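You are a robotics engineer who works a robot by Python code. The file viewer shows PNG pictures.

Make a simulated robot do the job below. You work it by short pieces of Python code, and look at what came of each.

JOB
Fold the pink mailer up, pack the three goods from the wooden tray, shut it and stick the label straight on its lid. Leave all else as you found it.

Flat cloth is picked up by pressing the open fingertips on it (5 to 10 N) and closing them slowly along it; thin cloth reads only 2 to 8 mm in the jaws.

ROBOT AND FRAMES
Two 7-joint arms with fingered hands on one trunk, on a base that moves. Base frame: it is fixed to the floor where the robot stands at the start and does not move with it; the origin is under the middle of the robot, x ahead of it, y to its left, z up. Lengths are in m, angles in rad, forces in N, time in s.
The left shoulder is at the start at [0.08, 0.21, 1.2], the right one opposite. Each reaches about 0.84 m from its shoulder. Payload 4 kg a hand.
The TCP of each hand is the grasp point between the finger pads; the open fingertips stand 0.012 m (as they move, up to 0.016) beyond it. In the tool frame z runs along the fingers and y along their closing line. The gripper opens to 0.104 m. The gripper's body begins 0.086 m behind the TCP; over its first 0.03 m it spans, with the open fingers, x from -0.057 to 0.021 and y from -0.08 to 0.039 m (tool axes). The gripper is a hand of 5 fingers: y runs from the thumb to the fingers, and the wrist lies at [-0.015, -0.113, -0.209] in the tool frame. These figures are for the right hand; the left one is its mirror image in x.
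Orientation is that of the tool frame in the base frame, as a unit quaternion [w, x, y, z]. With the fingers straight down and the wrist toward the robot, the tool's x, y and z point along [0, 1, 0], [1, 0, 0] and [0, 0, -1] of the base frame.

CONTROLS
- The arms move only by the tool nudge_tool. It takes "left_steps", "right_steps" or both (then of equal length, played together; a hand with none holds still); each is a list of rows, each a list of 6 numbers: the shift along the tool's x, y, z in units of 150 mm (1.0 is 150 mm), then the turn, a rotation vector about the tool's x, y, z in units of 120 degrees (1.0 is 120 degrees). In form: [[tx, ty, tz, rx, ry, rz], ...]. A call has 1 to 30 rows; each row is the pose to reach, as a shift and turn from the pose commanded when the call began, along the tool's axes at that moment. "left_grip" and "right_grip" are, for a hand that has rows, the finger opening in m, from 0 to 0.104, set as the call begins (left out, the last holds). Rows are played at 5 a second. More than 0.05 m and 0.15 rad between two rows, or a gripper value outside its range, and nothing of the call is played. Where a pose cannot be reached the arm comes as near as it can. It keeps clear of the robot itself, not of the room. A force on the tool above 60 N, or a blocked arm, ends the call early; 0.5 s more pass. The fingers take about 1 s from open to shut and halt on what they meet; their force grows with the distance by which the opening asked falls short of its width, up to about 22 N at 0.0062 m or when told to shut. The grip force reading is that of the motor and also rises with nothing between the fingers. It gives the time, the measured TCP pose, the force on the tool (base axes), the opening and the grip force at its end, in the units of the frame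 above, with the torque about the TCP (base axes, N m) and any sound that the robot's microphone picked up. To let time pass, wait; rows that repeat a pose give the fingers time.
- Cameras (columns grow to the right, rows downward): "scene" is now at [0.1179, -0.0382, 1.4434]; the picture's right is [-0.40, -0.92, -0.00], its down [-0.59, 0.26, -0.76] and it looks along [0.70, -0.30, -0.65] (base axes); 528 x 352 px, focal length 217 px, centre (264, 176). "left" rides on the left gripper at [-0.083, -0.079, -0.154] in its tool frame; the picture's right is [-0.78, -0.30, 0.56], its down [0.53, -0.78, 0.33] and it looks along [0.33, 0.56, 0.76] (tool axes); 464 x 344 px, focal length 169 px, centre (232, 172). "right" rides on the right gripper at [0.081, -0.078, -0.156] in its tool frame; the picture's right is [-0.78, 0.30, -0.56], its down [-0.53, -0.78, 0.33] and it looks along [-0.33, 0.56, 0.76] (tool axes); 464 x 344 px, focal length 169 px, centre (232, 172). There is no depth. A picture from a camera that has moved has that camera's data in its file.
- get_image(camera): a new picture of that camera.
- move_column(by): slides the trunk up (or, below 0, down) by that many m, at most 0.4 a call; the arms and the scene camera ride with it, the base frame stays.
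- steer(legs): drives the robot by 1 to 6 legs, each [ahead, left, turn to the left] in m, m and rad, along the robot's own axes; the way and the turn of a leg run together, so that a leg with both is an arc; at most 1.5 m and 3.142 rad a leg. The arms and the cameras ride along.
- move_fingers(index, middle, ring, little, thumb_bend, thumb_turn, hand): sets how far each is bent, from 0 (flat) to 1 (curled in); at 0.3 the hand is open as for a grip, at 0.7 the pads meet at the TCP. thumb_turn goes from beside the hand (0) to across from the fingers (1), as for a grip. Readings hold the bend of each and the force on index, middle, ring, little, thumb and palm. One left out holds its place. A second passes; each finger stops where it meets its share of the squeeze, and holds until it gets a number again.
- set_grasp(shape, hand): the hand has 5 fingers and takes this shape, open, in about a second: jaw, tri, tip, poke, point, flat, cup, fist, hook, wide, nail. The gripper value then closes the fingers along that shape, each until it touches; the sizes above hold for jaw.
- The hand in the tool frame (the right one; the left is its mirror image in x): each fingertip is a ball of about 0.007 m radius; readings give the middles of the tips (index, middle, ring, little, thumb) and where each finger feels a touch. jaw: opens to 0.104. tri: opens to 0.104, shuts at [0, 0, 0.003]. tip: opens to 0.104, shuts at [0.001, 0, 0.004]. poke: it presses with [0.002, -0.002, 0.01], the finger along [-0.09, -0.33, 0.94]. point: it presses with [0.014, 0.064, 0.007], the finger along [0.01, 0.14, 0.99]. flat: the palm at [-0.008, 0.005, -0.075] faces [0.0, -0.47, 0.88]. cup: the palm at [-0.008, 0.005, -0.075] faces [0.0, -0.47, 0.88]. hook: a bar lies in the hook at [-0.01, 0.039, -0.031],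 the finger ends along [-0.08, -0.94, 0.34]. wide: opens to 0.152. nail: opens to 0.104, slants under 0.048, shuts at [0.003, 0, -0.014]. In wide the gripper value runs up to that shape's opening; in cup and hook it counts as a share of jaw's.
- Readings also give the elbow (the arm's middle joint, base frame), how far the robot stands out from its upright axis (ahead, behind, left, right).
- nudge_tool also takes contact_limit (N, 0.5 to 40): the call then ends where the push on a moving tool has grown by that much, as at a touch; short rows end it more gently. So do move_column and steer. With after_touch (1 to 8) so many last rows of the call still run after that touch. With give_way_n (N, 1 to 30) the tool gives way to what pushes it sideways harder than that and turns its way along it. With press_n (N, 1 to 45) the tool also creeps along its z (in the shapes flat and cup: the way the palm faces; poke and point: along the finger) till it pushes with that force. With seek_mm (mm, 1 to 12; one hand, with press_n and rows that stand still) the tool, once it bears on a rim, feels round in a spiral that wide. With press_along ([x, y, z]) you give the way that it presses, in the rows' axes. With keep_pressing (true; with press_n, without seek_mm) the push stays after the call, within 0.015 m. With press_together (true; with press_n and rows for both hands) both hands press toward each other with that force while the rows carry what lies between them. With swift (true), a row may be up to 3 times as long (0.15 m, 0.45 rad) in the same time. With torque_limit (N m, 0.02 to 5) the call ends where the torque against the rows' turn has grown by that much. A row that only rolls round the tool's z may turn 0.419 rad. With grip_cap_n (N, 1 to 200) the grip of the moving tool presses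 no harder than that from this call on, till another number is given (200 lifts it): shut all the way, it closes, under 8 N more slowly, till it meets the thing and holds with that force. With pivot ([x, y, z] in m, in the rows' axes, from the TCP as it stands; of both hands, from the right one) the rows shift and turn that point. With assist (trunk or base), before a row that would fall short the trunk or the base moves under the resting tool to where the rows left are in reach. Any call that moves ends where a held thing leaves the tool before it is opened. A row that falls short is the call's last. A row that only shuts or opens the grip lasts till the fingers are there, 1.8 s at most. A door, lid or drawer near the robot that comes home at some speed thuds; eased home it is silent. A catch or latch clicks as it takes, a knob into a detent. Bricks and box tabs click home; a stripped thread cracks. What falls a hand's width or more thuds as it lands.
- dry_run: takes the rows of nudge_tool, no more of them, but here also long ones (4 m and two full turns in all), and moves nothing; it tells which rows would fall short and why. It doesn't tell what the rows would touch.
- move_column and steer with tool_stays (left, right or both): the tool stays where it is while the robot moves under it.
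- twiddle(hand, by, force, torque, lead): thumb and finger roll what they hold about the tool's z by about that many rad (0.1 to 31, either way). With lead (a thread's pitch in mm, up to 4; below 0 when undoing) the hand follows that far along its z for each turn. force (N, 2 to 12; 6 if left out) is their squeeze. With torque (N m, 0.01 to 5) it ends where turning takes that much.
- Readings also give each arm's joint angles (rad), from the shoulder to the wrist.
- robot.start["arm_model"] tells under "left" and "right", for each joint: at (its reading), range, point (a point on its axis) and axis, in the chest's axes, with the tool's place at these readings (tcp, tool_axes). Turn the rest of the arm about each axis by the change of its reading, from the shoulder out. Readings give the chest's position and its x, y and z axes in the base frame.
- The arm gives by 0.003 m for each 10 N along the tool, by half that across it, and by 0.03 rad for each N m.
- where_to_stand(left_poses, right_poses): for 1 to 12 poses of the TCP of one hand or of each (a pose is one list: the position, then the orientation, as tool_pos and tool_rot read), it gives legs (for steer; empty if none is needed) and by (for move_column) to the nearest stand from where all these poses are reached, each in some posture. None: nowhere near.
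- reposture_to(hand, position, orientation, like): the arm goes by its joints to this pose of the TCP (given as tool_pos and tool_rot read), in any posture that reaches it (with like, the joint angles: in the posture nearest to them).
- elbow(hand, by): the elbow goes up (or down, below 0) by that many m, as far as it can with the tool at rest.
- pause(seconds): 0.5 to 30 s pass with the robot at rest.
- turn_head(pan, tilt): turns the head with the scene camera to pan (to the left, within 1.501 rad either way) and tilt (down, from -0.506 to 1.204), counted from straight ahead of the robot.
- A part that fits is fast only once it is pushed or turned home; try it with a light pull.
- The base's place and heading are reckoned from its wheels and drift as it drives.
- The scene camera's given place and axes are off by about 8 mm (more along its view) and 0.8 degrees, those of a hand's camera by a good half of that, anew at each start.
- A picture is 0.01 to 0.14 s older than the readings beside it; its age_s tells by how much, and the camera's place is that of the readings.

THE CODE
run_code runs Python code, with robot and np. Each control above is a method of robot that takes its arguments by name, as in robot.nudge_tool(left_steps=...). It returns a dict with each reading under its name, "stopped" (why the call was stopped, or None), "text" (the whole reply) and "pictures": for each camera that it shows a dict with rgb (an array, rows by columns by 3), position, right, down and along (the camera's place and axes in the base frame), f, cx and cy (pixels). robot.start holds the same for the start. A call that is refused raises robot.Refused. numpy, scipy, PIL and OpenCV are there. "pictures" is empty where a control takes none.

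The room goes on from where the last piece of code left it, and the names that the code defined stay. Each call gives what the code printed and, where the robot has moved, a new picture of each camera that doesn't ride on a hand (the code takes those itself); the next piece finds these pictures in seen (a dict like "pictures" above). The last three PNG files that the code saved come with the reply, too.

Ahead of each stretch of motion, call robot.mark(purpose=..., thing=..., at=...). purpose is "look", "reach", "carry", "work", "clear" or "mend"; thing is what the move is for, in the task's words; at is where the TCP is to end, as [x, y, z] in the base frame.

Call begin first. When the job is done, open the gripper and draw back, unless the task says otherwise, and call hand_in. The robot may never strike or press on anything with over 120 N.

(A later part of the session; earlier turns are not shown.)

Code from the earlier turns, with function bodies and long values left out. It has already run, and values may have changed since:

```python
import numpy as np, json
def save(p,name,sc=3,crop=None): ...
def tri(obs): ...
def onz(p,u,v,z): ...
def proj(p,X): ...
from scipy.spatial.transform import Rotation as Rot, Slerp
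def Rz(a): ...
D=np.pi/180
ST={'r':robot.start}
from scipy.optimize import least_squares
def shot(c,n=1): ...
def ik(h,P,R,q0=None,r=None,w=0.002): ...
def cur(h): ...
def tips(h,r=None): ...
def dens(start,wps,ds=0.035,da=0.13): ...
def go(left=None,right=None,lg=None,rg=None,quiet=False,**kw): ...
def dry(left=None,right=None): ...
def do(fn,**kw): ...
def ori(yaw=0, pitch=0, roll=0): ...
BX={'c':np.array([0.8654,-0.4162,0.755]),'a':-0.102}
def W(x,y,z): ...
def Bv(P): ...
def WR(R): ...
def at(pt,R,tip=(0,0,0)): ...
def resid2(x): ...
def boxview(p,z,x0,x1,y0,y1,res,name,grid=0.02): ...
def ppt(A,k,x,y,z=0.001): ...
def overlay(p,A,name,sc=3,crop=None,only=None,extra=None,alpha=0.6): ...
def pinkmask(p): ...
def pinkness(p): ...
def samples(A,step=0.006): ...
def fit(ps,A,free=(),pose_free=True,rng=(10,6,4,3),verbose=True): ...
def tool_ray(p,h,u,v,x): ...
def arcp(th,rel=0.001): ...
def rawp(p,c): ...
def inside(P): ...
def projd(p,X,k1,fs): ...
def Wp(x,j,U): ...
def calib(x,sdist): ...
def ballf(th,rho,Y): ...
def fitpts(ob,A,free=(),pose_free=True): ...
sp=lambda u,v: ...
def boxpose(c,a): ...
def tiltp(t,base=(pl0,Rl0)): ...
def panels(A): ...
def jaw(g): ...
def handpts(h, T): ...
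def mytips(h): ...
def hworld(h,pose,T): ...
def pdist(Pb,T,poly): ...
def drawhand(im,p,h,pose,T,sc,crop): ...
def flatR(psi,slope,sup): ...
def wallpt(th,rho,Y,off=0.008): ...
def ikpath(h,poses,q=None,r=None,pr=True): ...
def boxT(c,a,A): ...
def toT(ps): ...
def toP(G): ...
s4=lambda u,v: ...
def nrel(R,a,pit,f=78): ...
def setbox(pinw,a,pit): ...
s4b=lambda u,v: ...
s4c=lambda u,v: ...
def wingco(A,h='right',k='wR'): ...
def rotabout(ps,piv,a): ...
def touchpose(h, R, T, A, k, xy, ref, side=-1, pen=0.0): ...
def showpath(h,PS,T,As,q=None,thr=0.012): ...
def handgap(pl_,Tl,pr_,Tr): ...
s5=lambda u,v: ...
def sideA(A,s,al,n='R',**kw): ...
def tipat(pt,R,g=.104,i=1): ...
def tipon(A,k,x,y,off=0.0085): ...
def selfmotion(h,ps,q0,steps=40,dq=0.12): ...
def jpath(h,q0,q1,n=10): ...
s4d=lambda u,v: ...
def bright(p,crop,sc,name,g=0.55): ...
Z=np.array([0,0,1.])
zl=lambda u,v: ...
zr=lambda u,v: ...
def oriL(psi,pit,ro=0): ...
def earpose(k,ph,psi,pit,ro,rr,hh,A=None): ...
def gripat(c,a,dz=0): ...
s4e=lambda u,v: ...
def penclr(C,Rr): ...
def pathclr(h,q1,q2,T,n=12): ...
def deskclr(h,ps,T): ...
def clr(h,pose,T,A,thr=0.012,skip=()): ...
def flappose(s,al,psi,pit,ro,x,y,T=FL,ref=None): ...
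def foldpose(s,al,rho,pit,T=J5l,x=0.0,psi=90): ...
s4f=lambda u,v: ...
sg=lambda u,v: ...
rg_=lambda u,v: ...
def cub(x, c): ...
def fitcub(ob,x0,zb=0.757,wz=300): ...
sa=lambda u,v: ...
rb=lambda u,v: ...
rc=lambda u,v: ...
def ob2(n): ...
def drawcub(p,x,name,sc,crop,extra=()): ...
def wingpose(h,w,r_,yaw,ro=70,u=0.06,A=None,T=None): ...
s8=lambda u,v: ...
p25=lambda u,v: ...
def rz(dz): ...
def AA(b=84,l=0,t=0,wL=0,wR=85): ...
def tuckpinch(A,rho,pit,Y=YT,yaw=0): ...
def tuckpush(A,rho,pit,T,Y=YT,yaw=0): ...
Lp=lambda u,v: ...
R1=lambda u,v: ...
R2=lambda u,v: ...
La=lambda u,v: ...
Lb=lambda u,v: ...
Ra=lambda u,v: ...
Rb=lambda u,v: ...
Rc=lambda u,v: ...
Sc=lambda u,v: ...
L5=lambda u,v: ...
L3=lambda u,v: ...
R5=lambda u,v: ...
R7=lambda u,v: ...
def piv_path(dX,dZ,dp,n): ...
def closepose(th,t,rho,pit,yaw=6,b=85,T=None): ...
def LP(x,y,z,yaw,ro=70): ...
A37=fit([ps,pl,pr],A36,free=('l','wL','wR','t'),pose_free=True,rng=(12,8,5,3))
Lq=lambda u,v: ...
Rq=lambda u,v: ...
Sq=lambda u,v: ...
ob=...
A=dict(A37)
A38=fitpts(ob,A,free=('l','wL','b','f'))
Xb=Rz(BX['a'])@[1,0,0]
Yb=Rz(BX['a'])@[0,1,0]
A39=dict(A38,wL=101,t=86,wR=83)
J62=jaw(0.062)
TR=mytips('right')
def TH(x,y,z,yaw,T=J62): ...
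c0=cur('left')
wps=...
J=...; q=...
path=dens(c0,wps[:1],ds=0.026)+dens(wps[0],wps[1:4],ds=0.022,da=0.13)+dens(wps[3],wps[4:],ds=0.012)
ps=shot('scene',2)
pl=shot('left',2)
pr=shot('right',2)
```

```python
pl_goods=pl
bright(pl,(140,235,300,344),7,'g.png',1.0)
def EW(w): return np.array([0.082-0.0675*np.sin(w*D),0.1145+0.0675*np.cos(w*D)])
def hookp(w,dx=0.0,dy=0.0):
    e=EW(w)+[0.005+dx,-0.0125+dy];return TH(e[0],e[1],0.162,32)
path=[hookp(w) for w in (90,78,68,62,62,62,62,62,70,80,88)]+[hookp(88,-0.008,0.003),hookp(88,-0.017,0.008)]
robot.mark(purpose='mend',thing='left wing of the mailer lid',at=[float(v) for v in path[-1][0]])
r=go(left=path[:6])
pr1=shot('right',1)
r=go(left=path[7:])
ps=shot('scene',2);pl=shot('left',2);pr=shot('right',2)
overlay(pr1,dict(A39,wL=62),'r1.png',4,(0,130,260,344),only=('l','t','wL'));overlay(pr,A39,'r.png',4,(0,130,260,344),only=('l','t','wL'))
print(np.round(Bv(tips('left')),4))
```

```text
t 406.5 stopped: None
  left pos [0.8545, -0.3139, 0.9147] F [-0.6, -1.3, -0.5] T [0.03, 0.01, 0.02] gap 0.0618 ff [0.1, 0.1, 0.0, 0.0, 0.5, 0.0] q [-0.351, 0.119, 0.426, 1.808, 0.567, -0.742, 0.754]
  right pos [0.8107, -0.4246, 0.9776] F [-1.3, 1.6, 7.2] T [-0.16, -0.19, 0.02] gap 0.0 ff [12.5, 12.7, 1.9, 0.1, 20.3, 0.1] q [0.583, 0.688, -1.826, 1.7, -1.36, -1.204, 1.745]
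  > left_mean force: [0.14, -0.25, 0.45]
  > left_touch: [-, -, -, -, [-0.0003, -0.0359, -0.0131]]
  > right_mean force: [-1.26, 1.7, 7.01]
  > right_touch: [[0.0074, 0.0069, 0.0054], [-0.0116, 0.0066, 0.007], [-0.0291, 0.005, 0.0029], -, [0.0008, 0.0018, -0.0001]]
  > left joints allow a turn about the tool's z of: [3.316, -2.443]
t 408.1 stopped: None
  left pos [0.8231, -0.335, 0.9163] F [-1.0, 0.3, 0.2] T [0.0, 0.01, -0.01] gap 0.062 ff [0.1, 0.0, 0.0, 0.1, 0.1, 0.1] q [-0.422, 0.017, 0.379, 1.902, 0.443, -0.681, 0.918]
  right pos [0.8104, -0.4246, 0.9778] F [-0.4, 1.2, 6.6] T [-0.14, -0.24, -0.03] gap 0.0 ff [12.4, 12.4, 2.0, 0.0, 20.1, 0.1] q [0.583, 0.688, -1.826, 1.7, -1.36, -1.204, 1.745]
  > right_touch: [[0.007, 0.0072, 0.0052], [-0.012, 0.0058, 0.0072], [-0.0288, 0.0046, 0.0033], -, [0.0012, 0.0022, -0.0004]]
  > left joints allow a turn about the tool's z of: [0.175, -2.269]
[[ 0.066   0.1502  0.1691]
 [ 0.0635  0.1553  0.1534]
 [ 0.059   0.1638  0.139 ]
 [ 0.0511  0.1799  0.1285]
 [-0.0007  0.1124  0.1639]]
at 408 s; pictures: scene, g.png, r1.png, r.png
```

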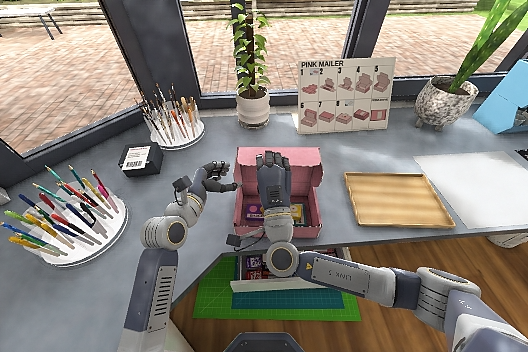

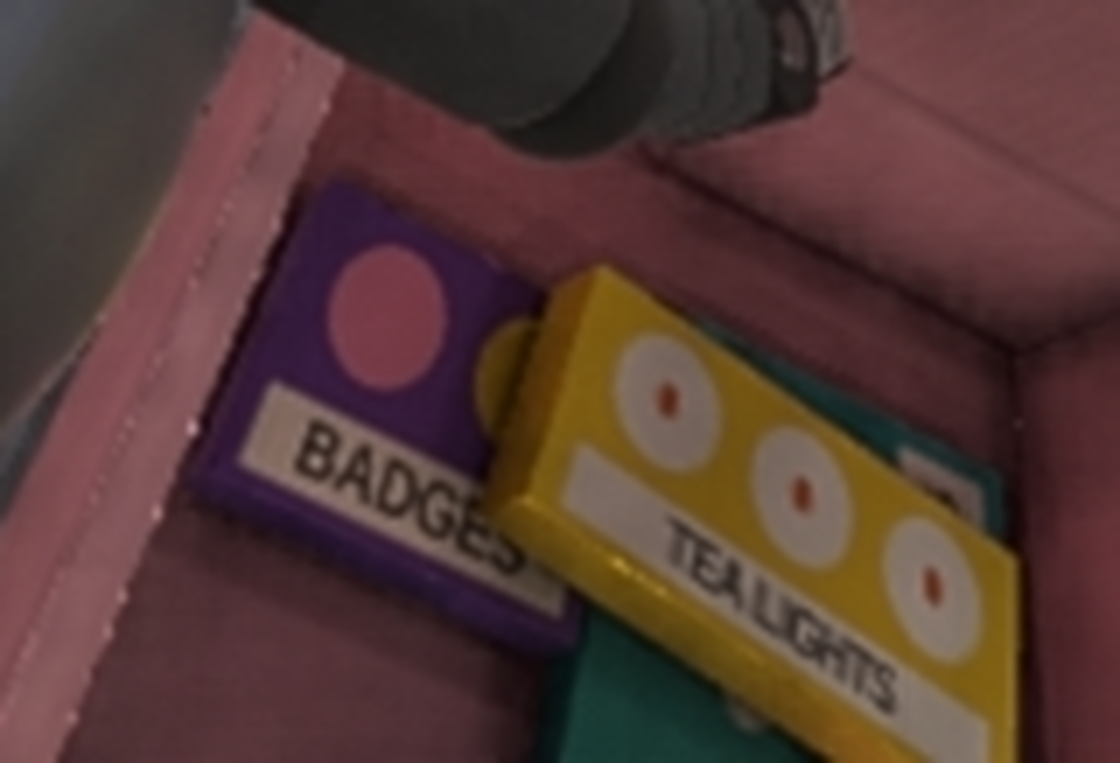

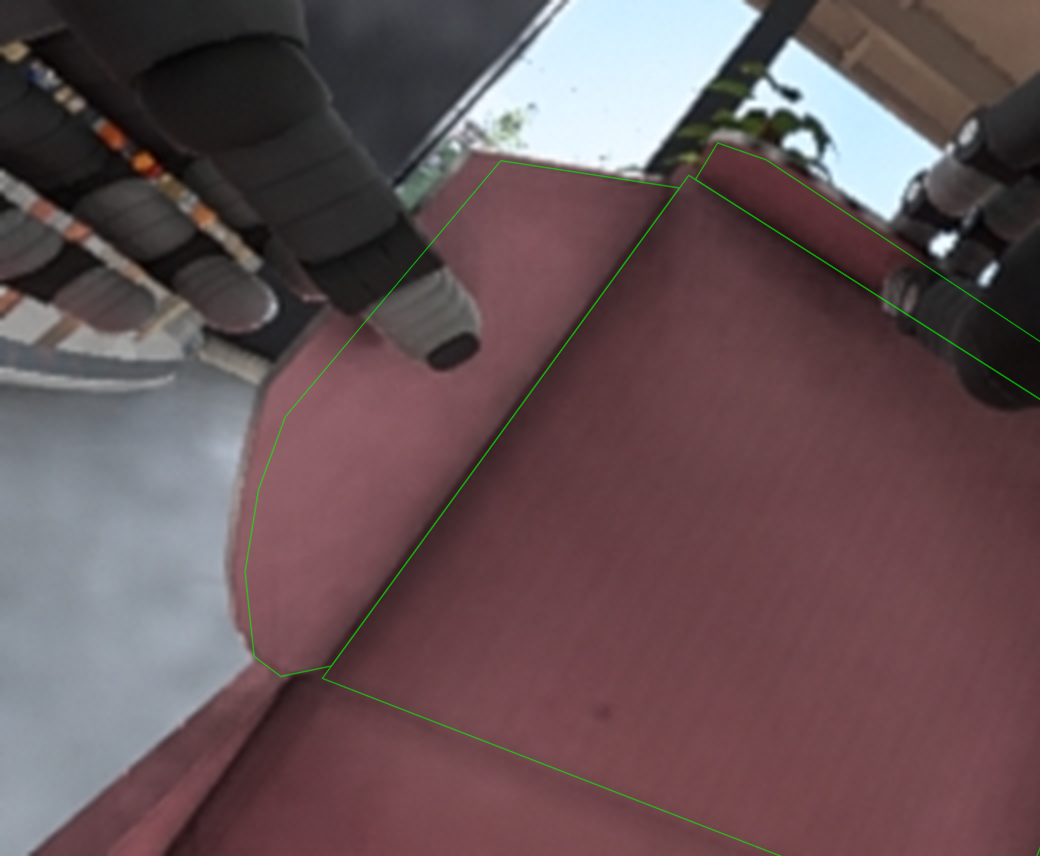

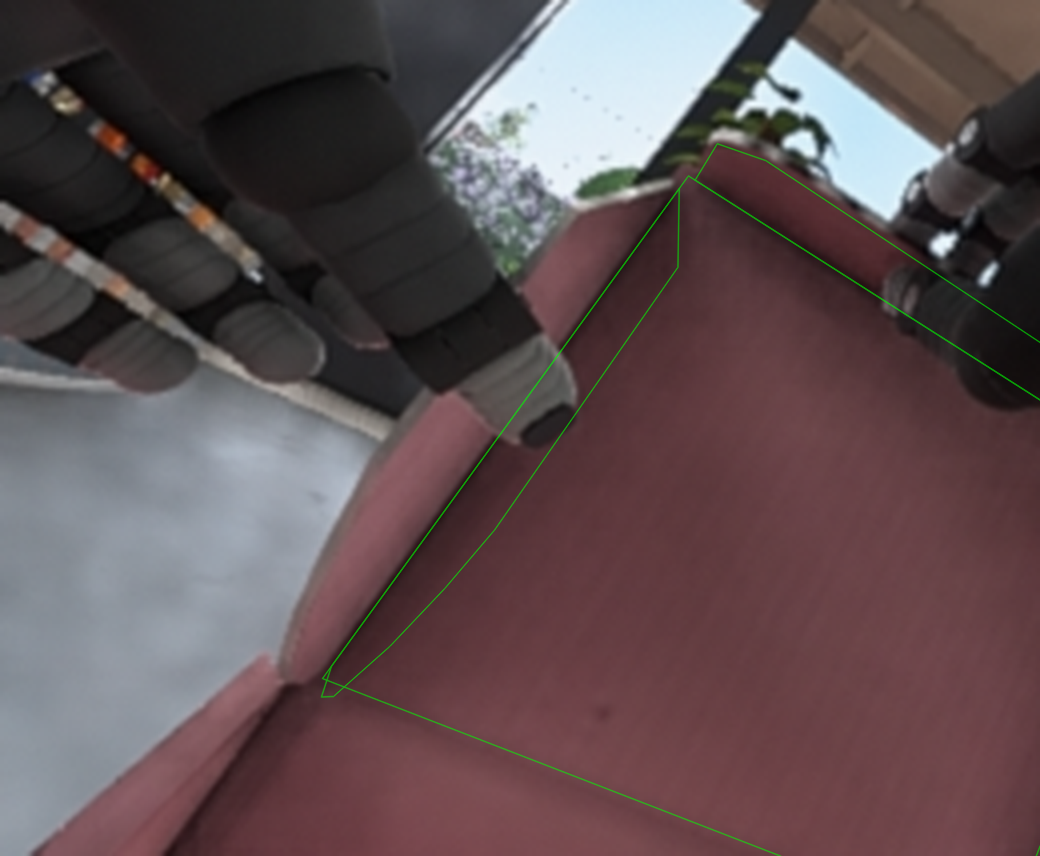

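```python
R4=lambda u,v:(u/4,130+v/4)
for p_,px,nm in ((pr,R4(574,208),'now'),(pr1,R4(468,152),'pulled')):
    best=min(np.arange(40,110,0.5),key=lambda w:np.linalg.norm(proj(p_,W(*(ppt(dict(A39,wL=w),'wL',0.284,0.18,0.001)+[0,0.002,0])))-px))
    print(nm,best,np.round(proj(p_,W(*(ppt(dict(A39,wL=best),'wL',0.284,0.18,0.001)+[0,0.002,0])))-px,1))
G7=lambda u,v:(140+u/7,235+v/7)
for a,b in (((336,182),(218,642)),((204,478),(208,785))):
    x,res=tri([(pl_goods,*G7(*a)),(ps,*Sq(*b))]);print(np.round(Bv(x),4),res)
print([np.round(Bv(onz(pl_goods,*G7(u,v),0.7515+0.0785)),4) for u,v in ((345,62),(65,750))])
```

```text
now 81.0 [ 0.5 -0.5]
pulled 56.5 [ 1.1 -2. ]
[0.0334 0.1009 0.0206] [0.0009 0.0009]
[-0.0189  0.1028  0.0162] [0.0019 0.0019]
[array([0.0281, 0.1225, 0.0785]), array([-0.0609,  0.1233,  0.0785])]
at 408 s; pictures: none, as the robot has not moved
```

```python
path=[TH(-0.002,0.128,0.162,30),TH(0.006,0.142,0.161,26),TH(0.023,0.141,0.160,22),TH(0.027,0.130,0.159,20),TH(0.027,0.119,0.158,20),TH(0.027,0.1185,0.158,20),TH(0.026,0.128,0.157,18),TH(0.022,0.146,0.152,12)]
for i,w in enumerate(path): print(i,clr('left',w,J62,dict(A39,wL=81),0.012))
robot.mark(purpose='mend',thing='left wing of the mailer lid',at=[float(v) for v in path[-1][0]])
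r=go(left=path)
pr=shot('right',2);pl=shot('left',2)
overlay(pr,dict(A39,wL=90),'r.png',4,(0,130,260,344),only=('l','t','wL'));save(pl,'l.png',2)
```

```text
0 {'wL': ('t8', 11)}
1 {}
2 {'wL': ('t8', 11)}
3 {'wL': ('t8', 0)}
4 {'wL': ('t8', -6)}
5 {'wL': ('t8', -5)}
6 {'wL': ('t8', -2)}
7 {}
t 410.2 stopped: None
  left pos [0.8573, -0.3155, 0.9046] F [0.0, -0.2, -0.3] T [0.0, 0.02, -0.01] gap 0.0623 ff [0.1, 0.0, 0.0, 0.0, 0.0, 0.0] q [-0.157, 0.321, 0.475, 1.564, 0.963, -1.154, 0.239]
  right pos [0.8106, -0.4247, 0.9777] F [-2.1, 1.9, 7.6] T [-0.1, -0.21, -0.01] gap 0.0 ff [12.5, 12.5, 2.1, 0.1, 20.3, 0.1] q [0.583, 0.688, -1.827, 1.702, -1.361, -1.204, 1.745]
  > right_touch: [[0.0071, 0.0068, 0.0067], [-0.0124, 0.0061, 0.0071], [-0.0289, 0.0043, 0.0036], -, [0.0007, 0.0021, -0.0005]]
  > left joints allow a turn about the tool's z of: [2.094, -2.967]
at 410 s; pictures: scene, r.png, l.png
```

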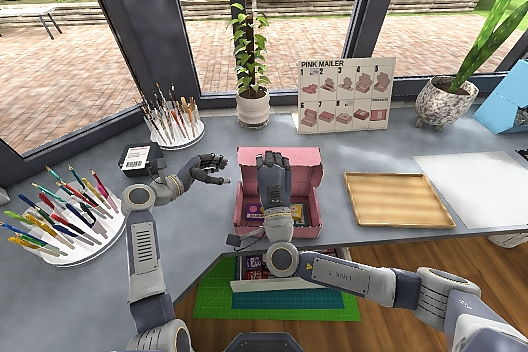

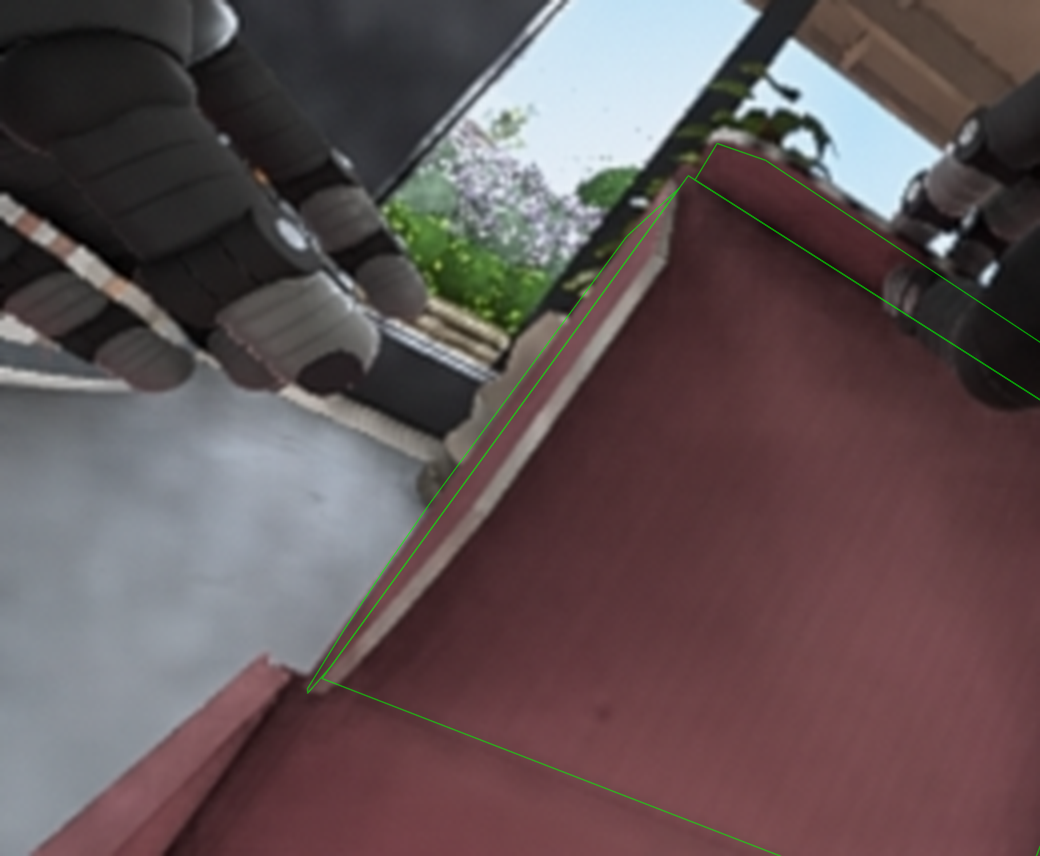

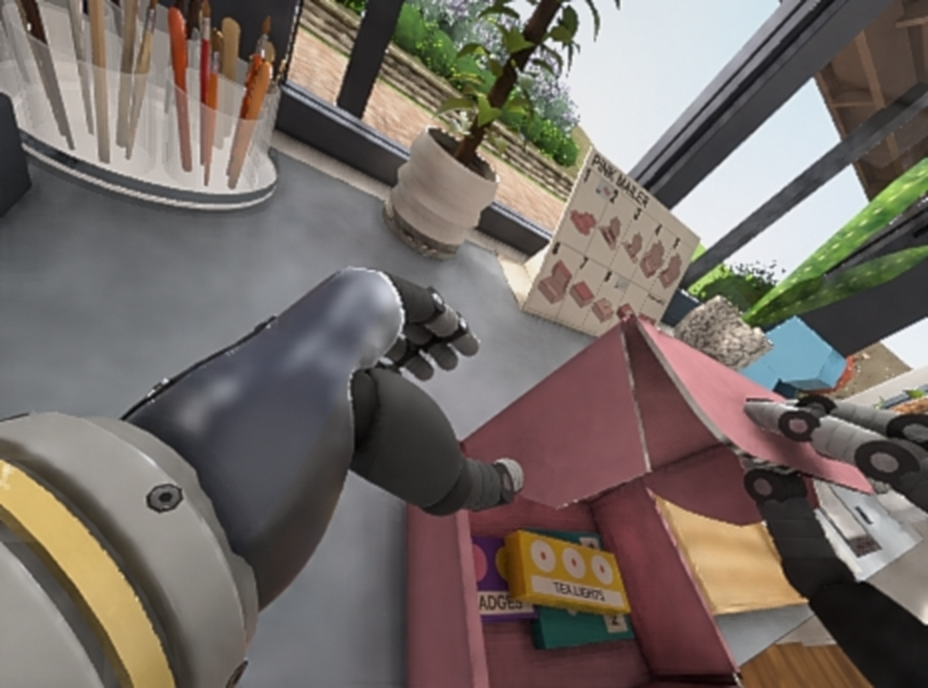

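```python
path=dens(cur('left'),[TH(0.003,0.138,0.159,22),TH(-0.002,0.113,0.162,30),TH(0.002,0.099,0.162,32)],ds=0.02)+[TH(0.011,0.092,0.162,32),TH(0.0195,0.088,0.162,32),hookp(99),hookp(96),hookp(96),hookp(96,-0.009,-0.001),hookp(96,-0.019,0.004)]
for i,w in enumerate(path): print(i,clr('left',w,J62,dict(A39,wL=100),0.008))
robot.mark(purpose='mend',thing='left wing of the mailer lid',at=[float(v) for v in path[-1][0]])
r=go(left=path)
pr=shot('right',2);pl=shot('left',2)
overlay(pr,dict(A39,wL=90),'r.png',4,(0,130,260,344),only=('l','t','wL'));save(pl,'l.png',2)
```

```text
0 {}
1 {}
2 {}
3 {}
4 {'wL': ('t8', 7)}
5 {'wL': ('t8', 3)}
6 {'l': ('i8', 6), 'wL': ('t7', 4)}
7 {'wL': ('t7', 2)}
8 {'wL': ('t8', -2)}
9 {'wL': ('t8', -2)}
10 {'wL': ('t8', 1)}
11 {}
t 412.9 stopped: None
  left pos [0.8224, -0.3499, 0.9144] F [0.0, -1.0, 0.0] T [-0.01, -0.03, -0.03] gap 0.0622 ff [0.0, 0.1, 0.1, 0.1, 0.0, 0.0] q [-0.433, 0.021, 0.339, 1.897, 0.37, -0.667, 0.988]
  right pos [0.8105, -0.4247, 0.9778] F [-1.3, 1.6, 7.5] T [-0.12, -0.21, -0.02] gap 0.0 ff [12.5, 12.7, 2.1, 0.0, 20.0, 0.0] q [0.583, 0.688, -1.826, 1.7, -1.36, -1.204, 1.745]
  > right_touch: [[0.0064, 0.0063, 0.0062], [-0.0112, 0.0063, 0.0074], [-0.028, 0.0037, 0.003], -, [0.0009, 0.0016, -0.0007]]
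  > left joints allow a turn about the tool's z of: [0.175, -2.269]
at 413 s; pictures: scene, r.png, l.png
```

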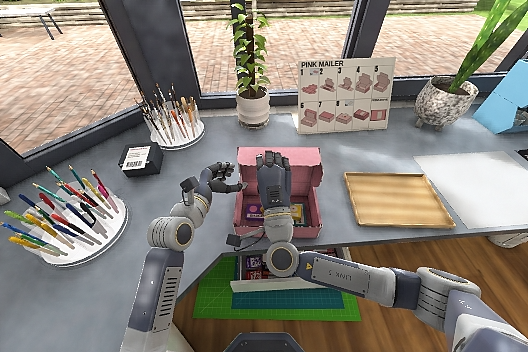

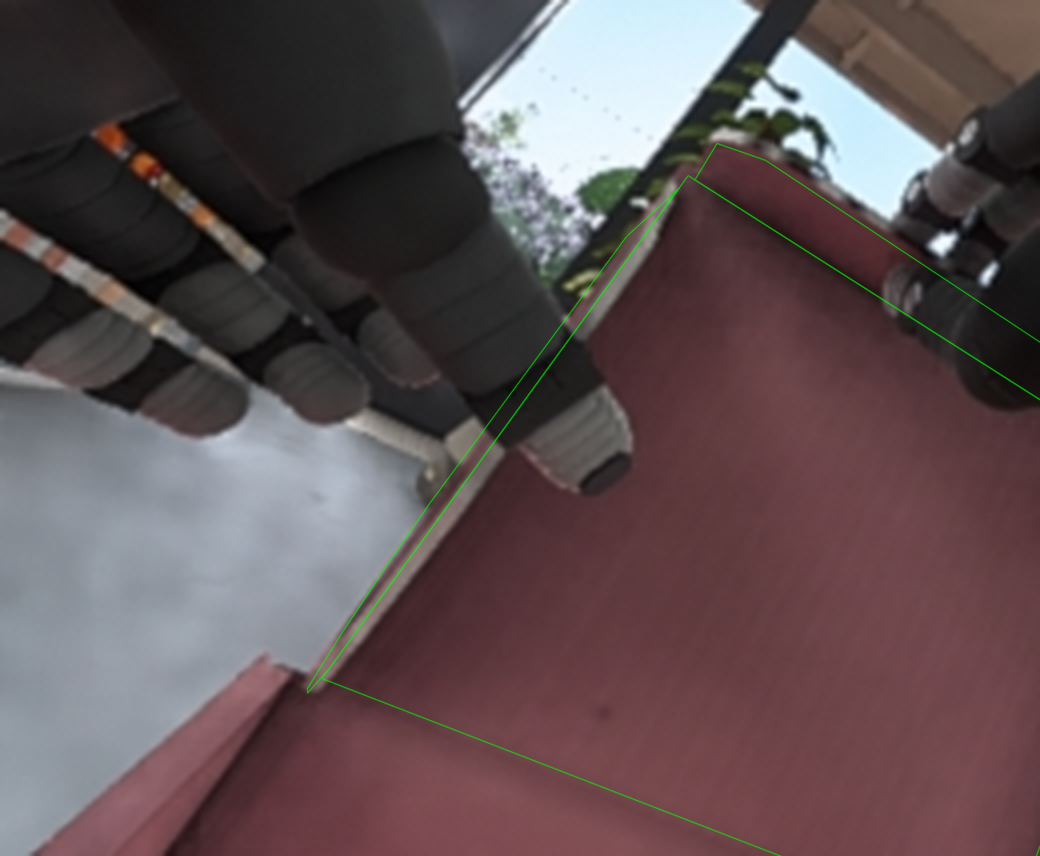

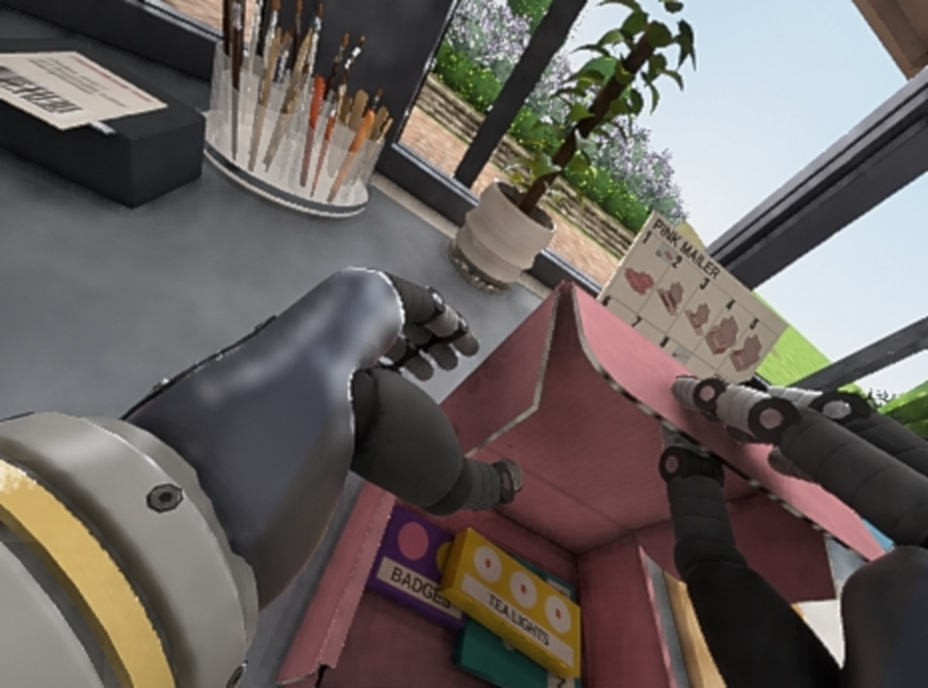

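```python
pl_lab1=pl
A39['wL']=95
Rb_=Rz(-4.0*D)@ori(-26+(-5.01+4.0),0,-70)
back=(np.array([0.8395,-0.3494,0.8045]),Rz(-5.01*D)@ori(-26,0,-70))
c0=cur('left')
wps=[(c0[0]+Yb*0.028+Xb*0.008,WR(ori(24,0,-70))),LP(0.060,0.158,0.135,2),LP(0.068,0.142,0.085,-16),(back[0]+Xb*0.008+Yb*0.005+Z*0.008,back[1]),back]
path=dens(c0,wps,ds=0.022,da=0.135)
for i,w in enumerate(path):
    T=jaw(min(0.104,0.062+0.021*(i+1)));print(i,np.round(Bv(w[0]),3),clr('left',w,T,A39,0.012))
robot.mark(purpose='reach',thing='left rear corner of the mailer',at=[float(v) for v in path[-1][0]])
r=go(left=path,lg=0.104)
print(np.round(Bv(tips('left')),4))
```

```text
0 [0.035 0.134 0.163] {}
1 [0.039 0.148 0.163] {}
2 [0.046 0.151 0.154] {}
3 [0.053 0.155 0.144] {}
4 [0.06  0.158 0.135] {}
5 [0.063 0.153 0.118] {}
6 [0.065 0.147 0.102] {}
7 [0.068 0.142 0.085] {}
8 [0.062 0.134 0.073] {}
9 [0.056 0.127 0.061] {'b': ('i8', 11)}
10 [0.048 0.122 0.053] {'b': ('i8', 4), 'ebL': ('i5', 11)}
t 415.9 stopped: None
  left pos [0.8398, -0.348, 0.8031] F [-0.4, 0.5, 0.5] T [-0.01, -0.01, 0.02] gap 0.0979 ff [0.0, 0.1, 0.0, 0.1, 0.0, 0.0] q [0.075, 0.742, 0.389, 0.602, 1.016, -1.583, -0.487]
  right pos [0.8106, -0.4247, 0.9778] F [-2.6, 0.2, 7.1] T [-0.1, -0.16, 0.02] gap 0.0 ff [12.5, 12.5, 2.1, 0.1, 20.0, 0.0] q [0.583, 0.688, -1.826, 1.705, -1.36, -1.204, 1.742]
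  > right_touch: [[0.0066, 0.0073, 0.0066], [-0.0123, 0.0056, 0.0068], [-0.0293, 0.0037, 0.0033], -, [-0.0004, 0.0025, 0.0003]]
  > left joints allow a turn about the tool's z of: [0.349, -1.92]
[[ 0.0976  0.0929  0.056 ]
 [ 0.1006  0.0962  0.04  ]
 [ 0.1058  0.104   0.0262]
 [ 0.1139  0.1259  0.0173]
 [-0.0049  0.1492  0.0513]]
at 416 s; pictures: scene
```

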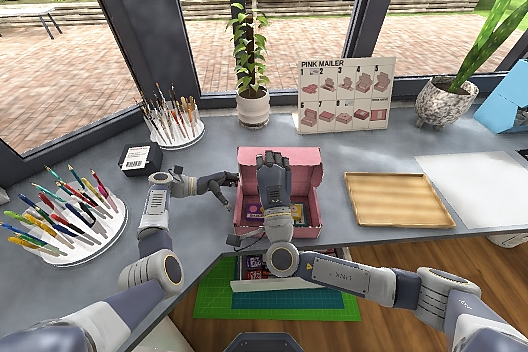

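```python
robot.mark(purpose='work',thing='tuck flap of the mailer lid',at=[float(v) for v in cur('right')[0]])
r=do('move_fingers',hand='right',thumb_bend=0.35)
print(ST['r']['right_bend'],ST['r']['right_fingertips'])
ps=shot('scene',2);pl=shot('left',2);pr=shot('right',2)
overlay(ps,A39,'s.png',4,(160,80,460,320));overlay(pl,A39,'l.png',2);overlay(pr,A39,'r.png',2)
print(np.round(Bv(tips('right')),4));print(wingco(A39,'right','t'))
```

```text
t 417.3 stopped: None
  left pos [0.8413, -0.3496, 0.8033] F [0.3, 0.6, -0.4] T [0.0, -0.03, -0.02] gap 0.0979 ff [0.0, 0.0, 0.0, 0.0, 0.1, 0.0] q [0.072, 0.738, 0.389, 0.611, 1.018, -1.583, -0.483]
  right pos [0.8109, -0.4248, 0.9765] F [-1.6, 1.8, 3.5] T [-0.05, -0.03, 0.0] gap 0.0482 ff [1.7, 2.1, 0.3, 0.2, 0.0, 0.0] q [0.585, 0.686, -1.827, 1.705, -1.354, -1.203, 1.742]
  > left_mean force: [-0.32, -0.08, -0.01]
  > right_mean force: [-1.89, 0.76, 4.71]
  > right_touch: [[0.0073, 0.0076, 0.0075], [-0.0124, 0.006, 0.0076], -, -, -]
[0.64, 0.65, 0.67, 0.7, 0.34, 1.0] [[0.0069, 0.0121, 0.0056], [-0.0127, 0.012, 0.0061], [-0.0289, 0.0096, 0.001], [-0.0414, 0.0089, -0.013], [-0.0061, -0.0496, 0.003]]
[[0.0329 0.0527 0.2349]
 [0.0352 0.0332 0.2357]
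 [0.0313 0.0165 0.2355]
 [0.0188 0.0029 0.239 ]
 [0.0162 0.035  0.1766]]
[[ 0.3574  0.0527 -0.0014]
 [ 0.3551  0.0332 -0.0022]
 [ 0.359   0.0165 -0.002 ]
 [ 0.3715  0.0029 -0.0054]
 [ 0.3736  0.035   0.057 ]]
at 419 s; pictures: scene, s.png, l.png, r.png
```

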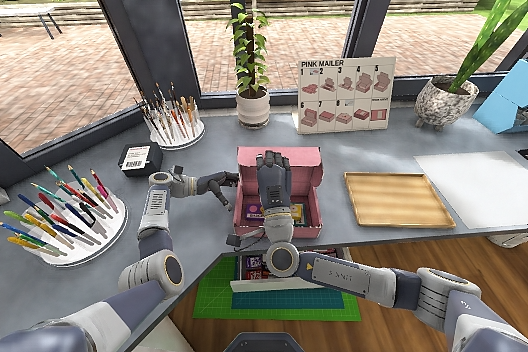

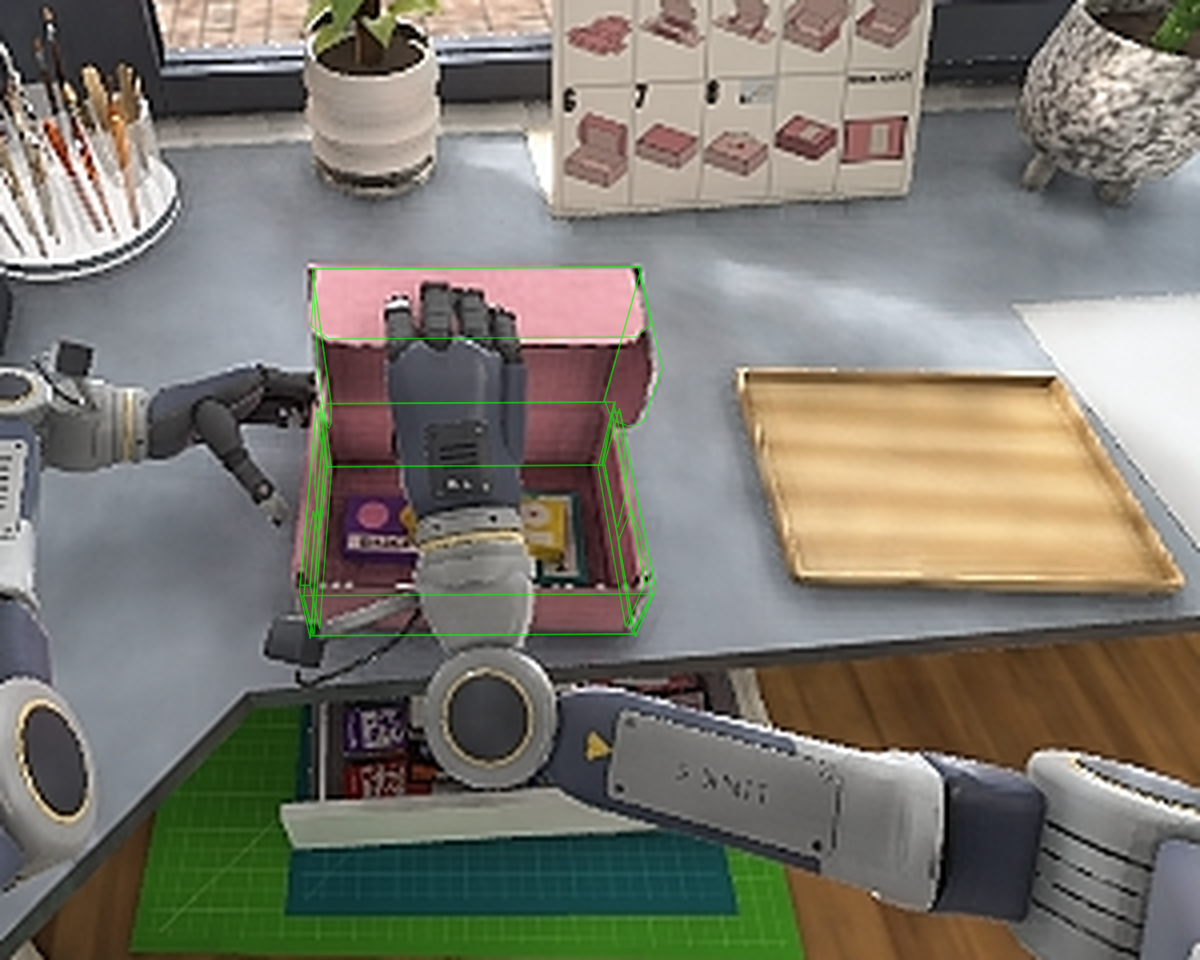

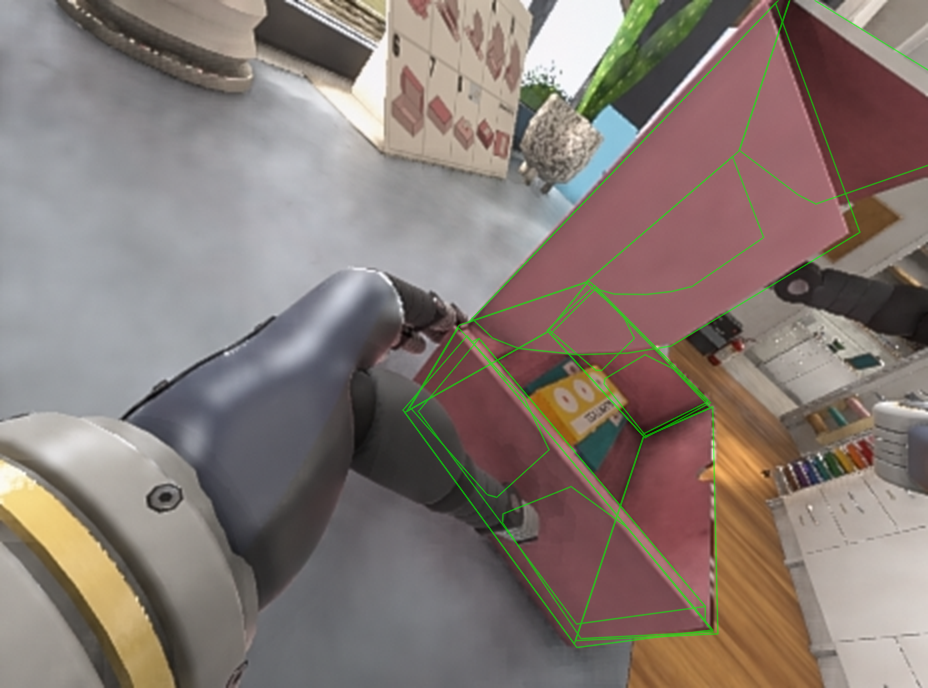

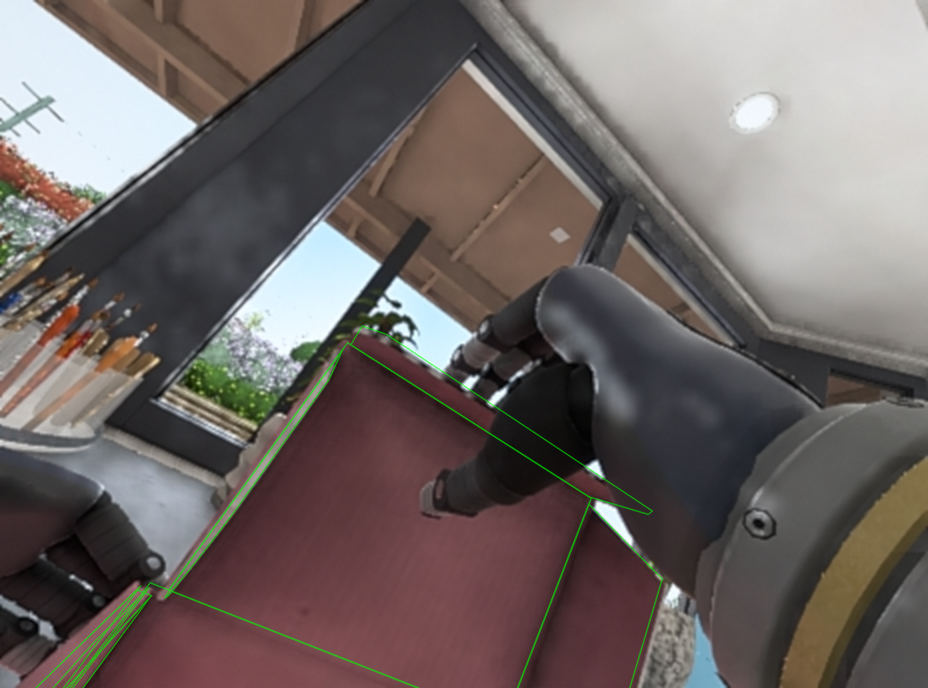

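```python
TR=mytips('right');pR0,RR0=cur('right');tipc=(TR[0]+TR[1])/2
f0=Bv(pR0+RR0@tipc);print(f0)
H0=np.array([0.0885,0.0755]);LL=0.1555
def fpos(th,t,rho,H=H0):
    ph=(th+t)*D;return H+LL*np.array([np.cos(th*D),np.sin(th*D)])+rho*np.array([np.cos(ph),np.sin(ph)])+0.0075*np.array([np.sin(ph),-np.cos(ph)])
s=least_squares(lambda x:fpos(93.2,x[0],x[1])-f0[[0,2]],[90,0.045],x_scale=[1,0.001]);t0,rho0=s.x;print(t0,rho0)
def cpose(th,t,dp,H=H0):
    rho=rho0-0.0075*((th+t)-(93.2+t0)-dp)*D;f=fpos(th,t,rho,H);R=Rot.from_rotvec(-Yb*dp*D).as_matrix()@RR0
    return (W(f[0],f0[1],f[1])-R@tipc,R),rho
plan=[(96,94,-2),(101,98,-5),(107,101,-8),(113,103,-12),(119,104,-16),(125,105,-20),(131,106,-24),(137,107,-27),(142,107.5,-29),(147,108,-30),(151,108,-30),(155,108,-30),(159,107,-30),(163,105,-30)]
CP=[]
for th,t,dp in plan:
    ps_,rho=cpose(th,t,dp);CP.append(ps_);A=dict(A39,l=th-A39['b'],t=t,f=89)
    c=clr('right',ps_,TR,A,0.02);c.pop('t',None);print(th,t,round(rho,4),np.round(Bv(ps_[0]+ps_[1]@tipc),3),c,handgap(cur('left'),mytips('left'),ps_,TR)[2])
dry(None,CP)
```

```text
[0.034  0.0429 0.2353]
90.53147182495158 0.0453922359195047
96 94 0.0443 [0.027 0.043 0.23 ] {} 144
101 98 0.0427 [0.016 0.043 0.221] {} 144
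107 101 0.0412 [0.003 0.043 0.212] {} 141
113 103 0.0396 [-0.009  0.043  0.201] {} 138
119 104 0.0382 [-0.02   0.043  0.191] {} 137
125 105 0.0367 [-0.03   0.043  0.18 ] {} 138
131 106 0.0353 [-0.039  0.043  0.167] {'l': ('m6', 16)} 139
137 107 0.034 [-0.047  0.043  0.154] {'l': ('m6', 11)} 133
142 107.5 0.033 [-0.053  0.043  0.143] {'l': ('m6', 7)} 127
147 108 0.0321 [-0.057  0.043  0.131] {'f': ('t8', 17), 'l': ('m6', 3)} 122
151 108 0.0316 [-0.061  0.043  0.121] {'f': ('t8', 17), 'l': ('m6', 1)} 118
155 108 0.0311 [-0.064  0.043  0.111] {'l': ('m6', -1)} 114
159 107 0.0307 [-0.066  0.043  0.101] {'f': ('i8', 20), 'l': ('m6', -2)} 111
163 105 0.0304 [-0.069  0.043  0.091] {'f': ('i8', 9), 'l': ('m6', -3)} 109
DRY every row is in reach
right fingertips at the last pose, as now bent (base frame): [[0.716, -0.409, 0.841], [0.717, -0.429, 0.839], [0.713, -0.447, 0.841], [0.703, -0.459, 0.851], [0.672, -0.424, 0.799]]
at 421 s; pictures: scene
```

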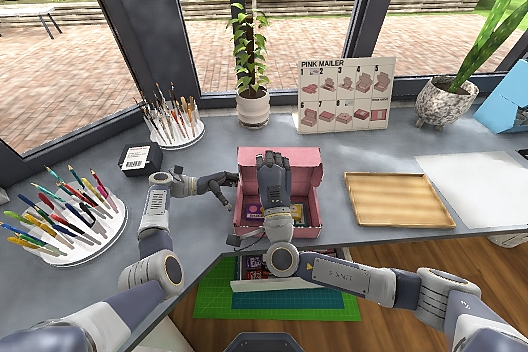

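```python
plan=[(96,94,-2),(101,98,-5),(107,101,-8),(113,103,-11),(119,104,-14),(125,105,-17),(131,106,-20),(137,107,-22),(142,107.5,-23),(147,108,-23),(151,108,-22),(155,108,-21),(159,107,-20),(163,105,-19)]
CP=[cpose(*p_)[0] for p_ in plan]
for p_,ps_ in list(zip(plan,CP))[7:]:
    c=clr('right',ps_,TR,dict(A39,l=p_[0]-A39['b'],t=p_[1],f=89),0.02);c.pop('t',None);print(p_,c)
robot.mark(purpose='work',thing='mailer lid',at=[float(v) for v in CP[7][0]])
r=go(right=CP[:8]+[CP[7]])
ps=shot('scene',2);pl=shot('left',2);pr=shot('right',2)
A40=dict(A39,l=137-A39['b'],t=107,wR=88)
overlay(ps,A40,'s.png',4,(160,80,460,320));overlay(pl,A40,'l.png',2,only=('l','t','wL','f','sL'));overlay(pr,A40,'r.png',2,only=('l','t','wL','f','sL'))
print(np.round(Bv(tips('right')),4))
```

```text
(137, 107, -22) {'l': ('m6', 14)}
(142, 107.5, -23) {'f': ('t8', 14), 'l': ('m6', 10)}
(147, 108, -23) {'f': ('t8', 10), 'l': ('m6', 7)}
(151, 108, -22) {'f': ('t8', 11), 'l': ('m6', 6)}
(155, 108, -21) {'f': ('t8', 13), 'l': ('m6', 4)}
(159, 107, -20) {'f': ('t8', 15), 'l': ('m6', 3)}
(163, 105, -19) {'f': ('i8', 8), 'l': ('m6', 2)}
t 423.4 stopped: None
  left pos [0.8418, -0.3484, 0.802] F [-0.2, -0.5, 0.7] T [-0.01, 0.02, -0.02] gap 0.0979 ff [0.0, 0.0, 0.0, 0.0, 0.0, 0.0] q [0.073, 0.742, 0.389, 0.604, 1.018, -1.583, -0.485]
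  right pos [0.7294, -0.4189, 0.8984] F [-0.1, -1.1, 0.6] T [0.0, -0.03, -0.01] gap 0.048 ff [0.1, 0.0, 0.0, 0.0, 0.1, 0.0] q [0.789, 0.55, -2.103, 1.929, -1.091, -1.299, 1.506]
  > right joints allow a turn about the tool's z of: [0.524, -1.745]
[[-0.0475  0.053   0.1514]
 [-0.0448  0.0324  0.1516]
 [-0.0467  0.0164  0.1533]
 [-0.0571  0.0031  0.1624]
 [-0.0839  0.0345  0.1037]]
at 425 s; pictures: scene, s.png, l.png, r.png
```

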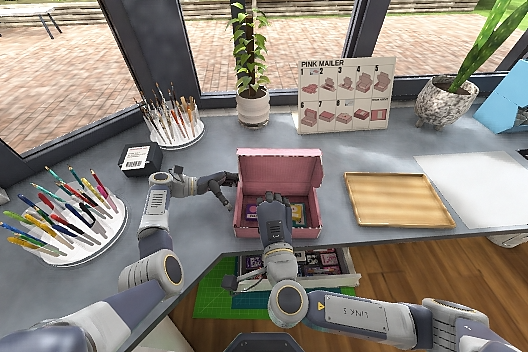

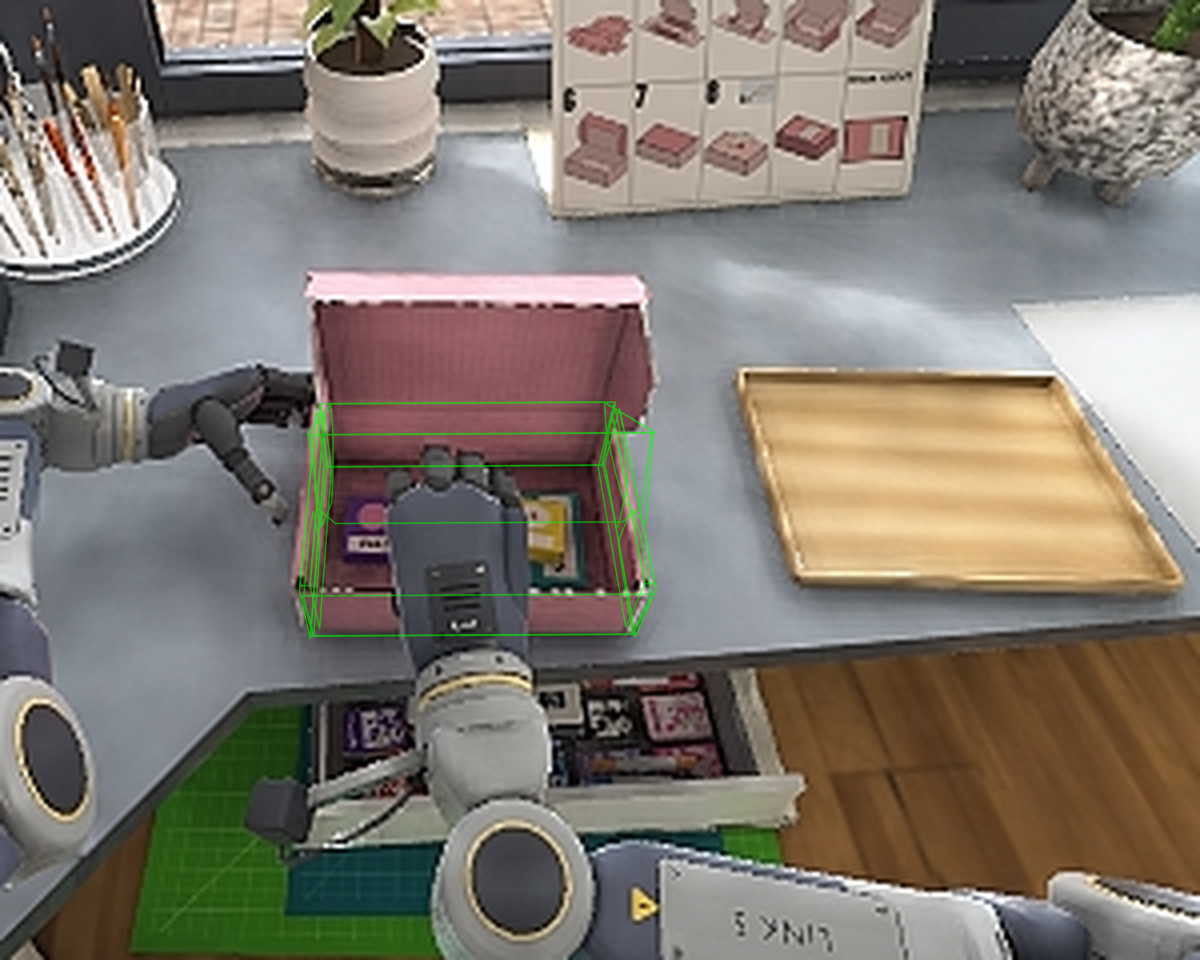

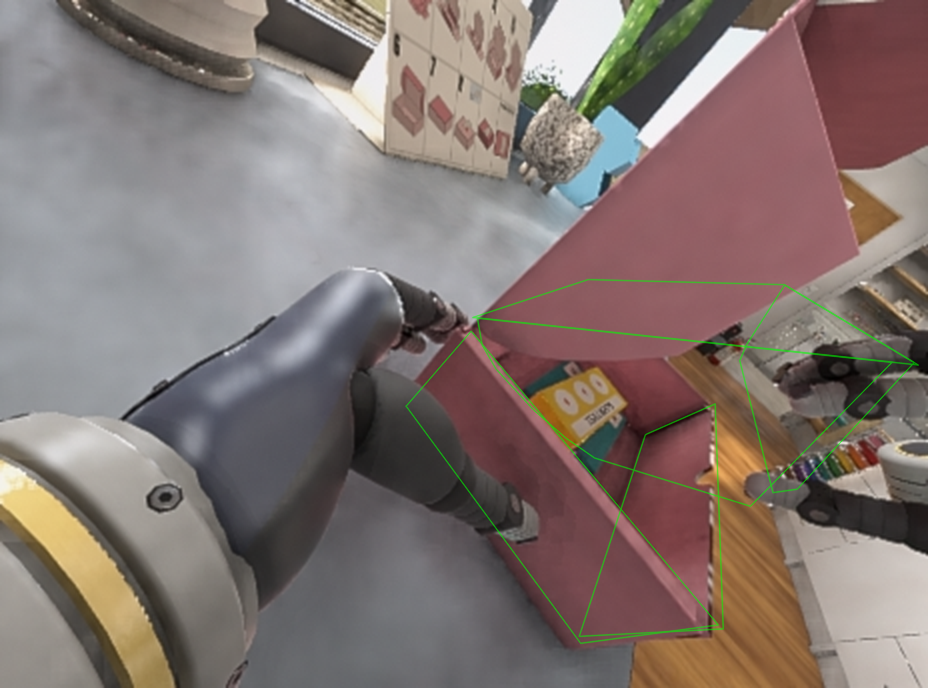

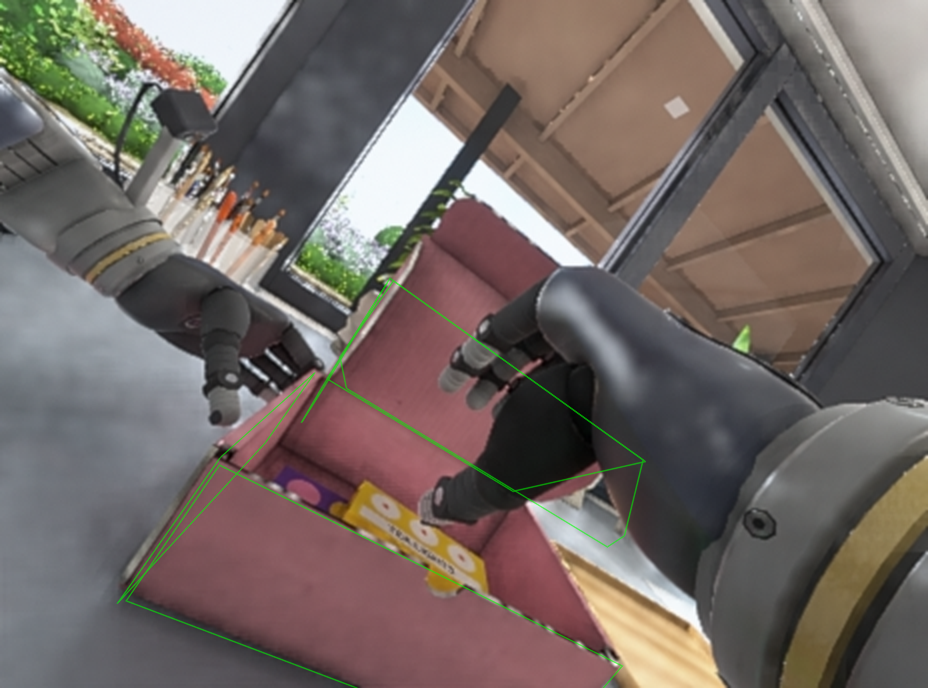

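```python
bright(pl,(220,0,464,340),3.3,'l.png',1.0)
bright(pr,(50,80,330,344),4,'r.png',1.0)
bright(ps,(225,140,330,245),10,'s.png',1.0)
A=dict(A39,l=13,t=62,wL=95,wR=83,f=88)
A41=fit([ps,pl,pr],A,free=('l','t','b','wR','f'),pose_free=True,rng=(10,6,4,3))
```

```text
fit [ 0.7835 -0.4625  0.7515] -5.08 {'l': 7.1, 't': 54.4, 'b': 87.1, 'wR': 83.5, 'f': 89.6} n [403, 151, 227] med 0.6
at 425 s; pictures: l.png, r.png, s.png
```

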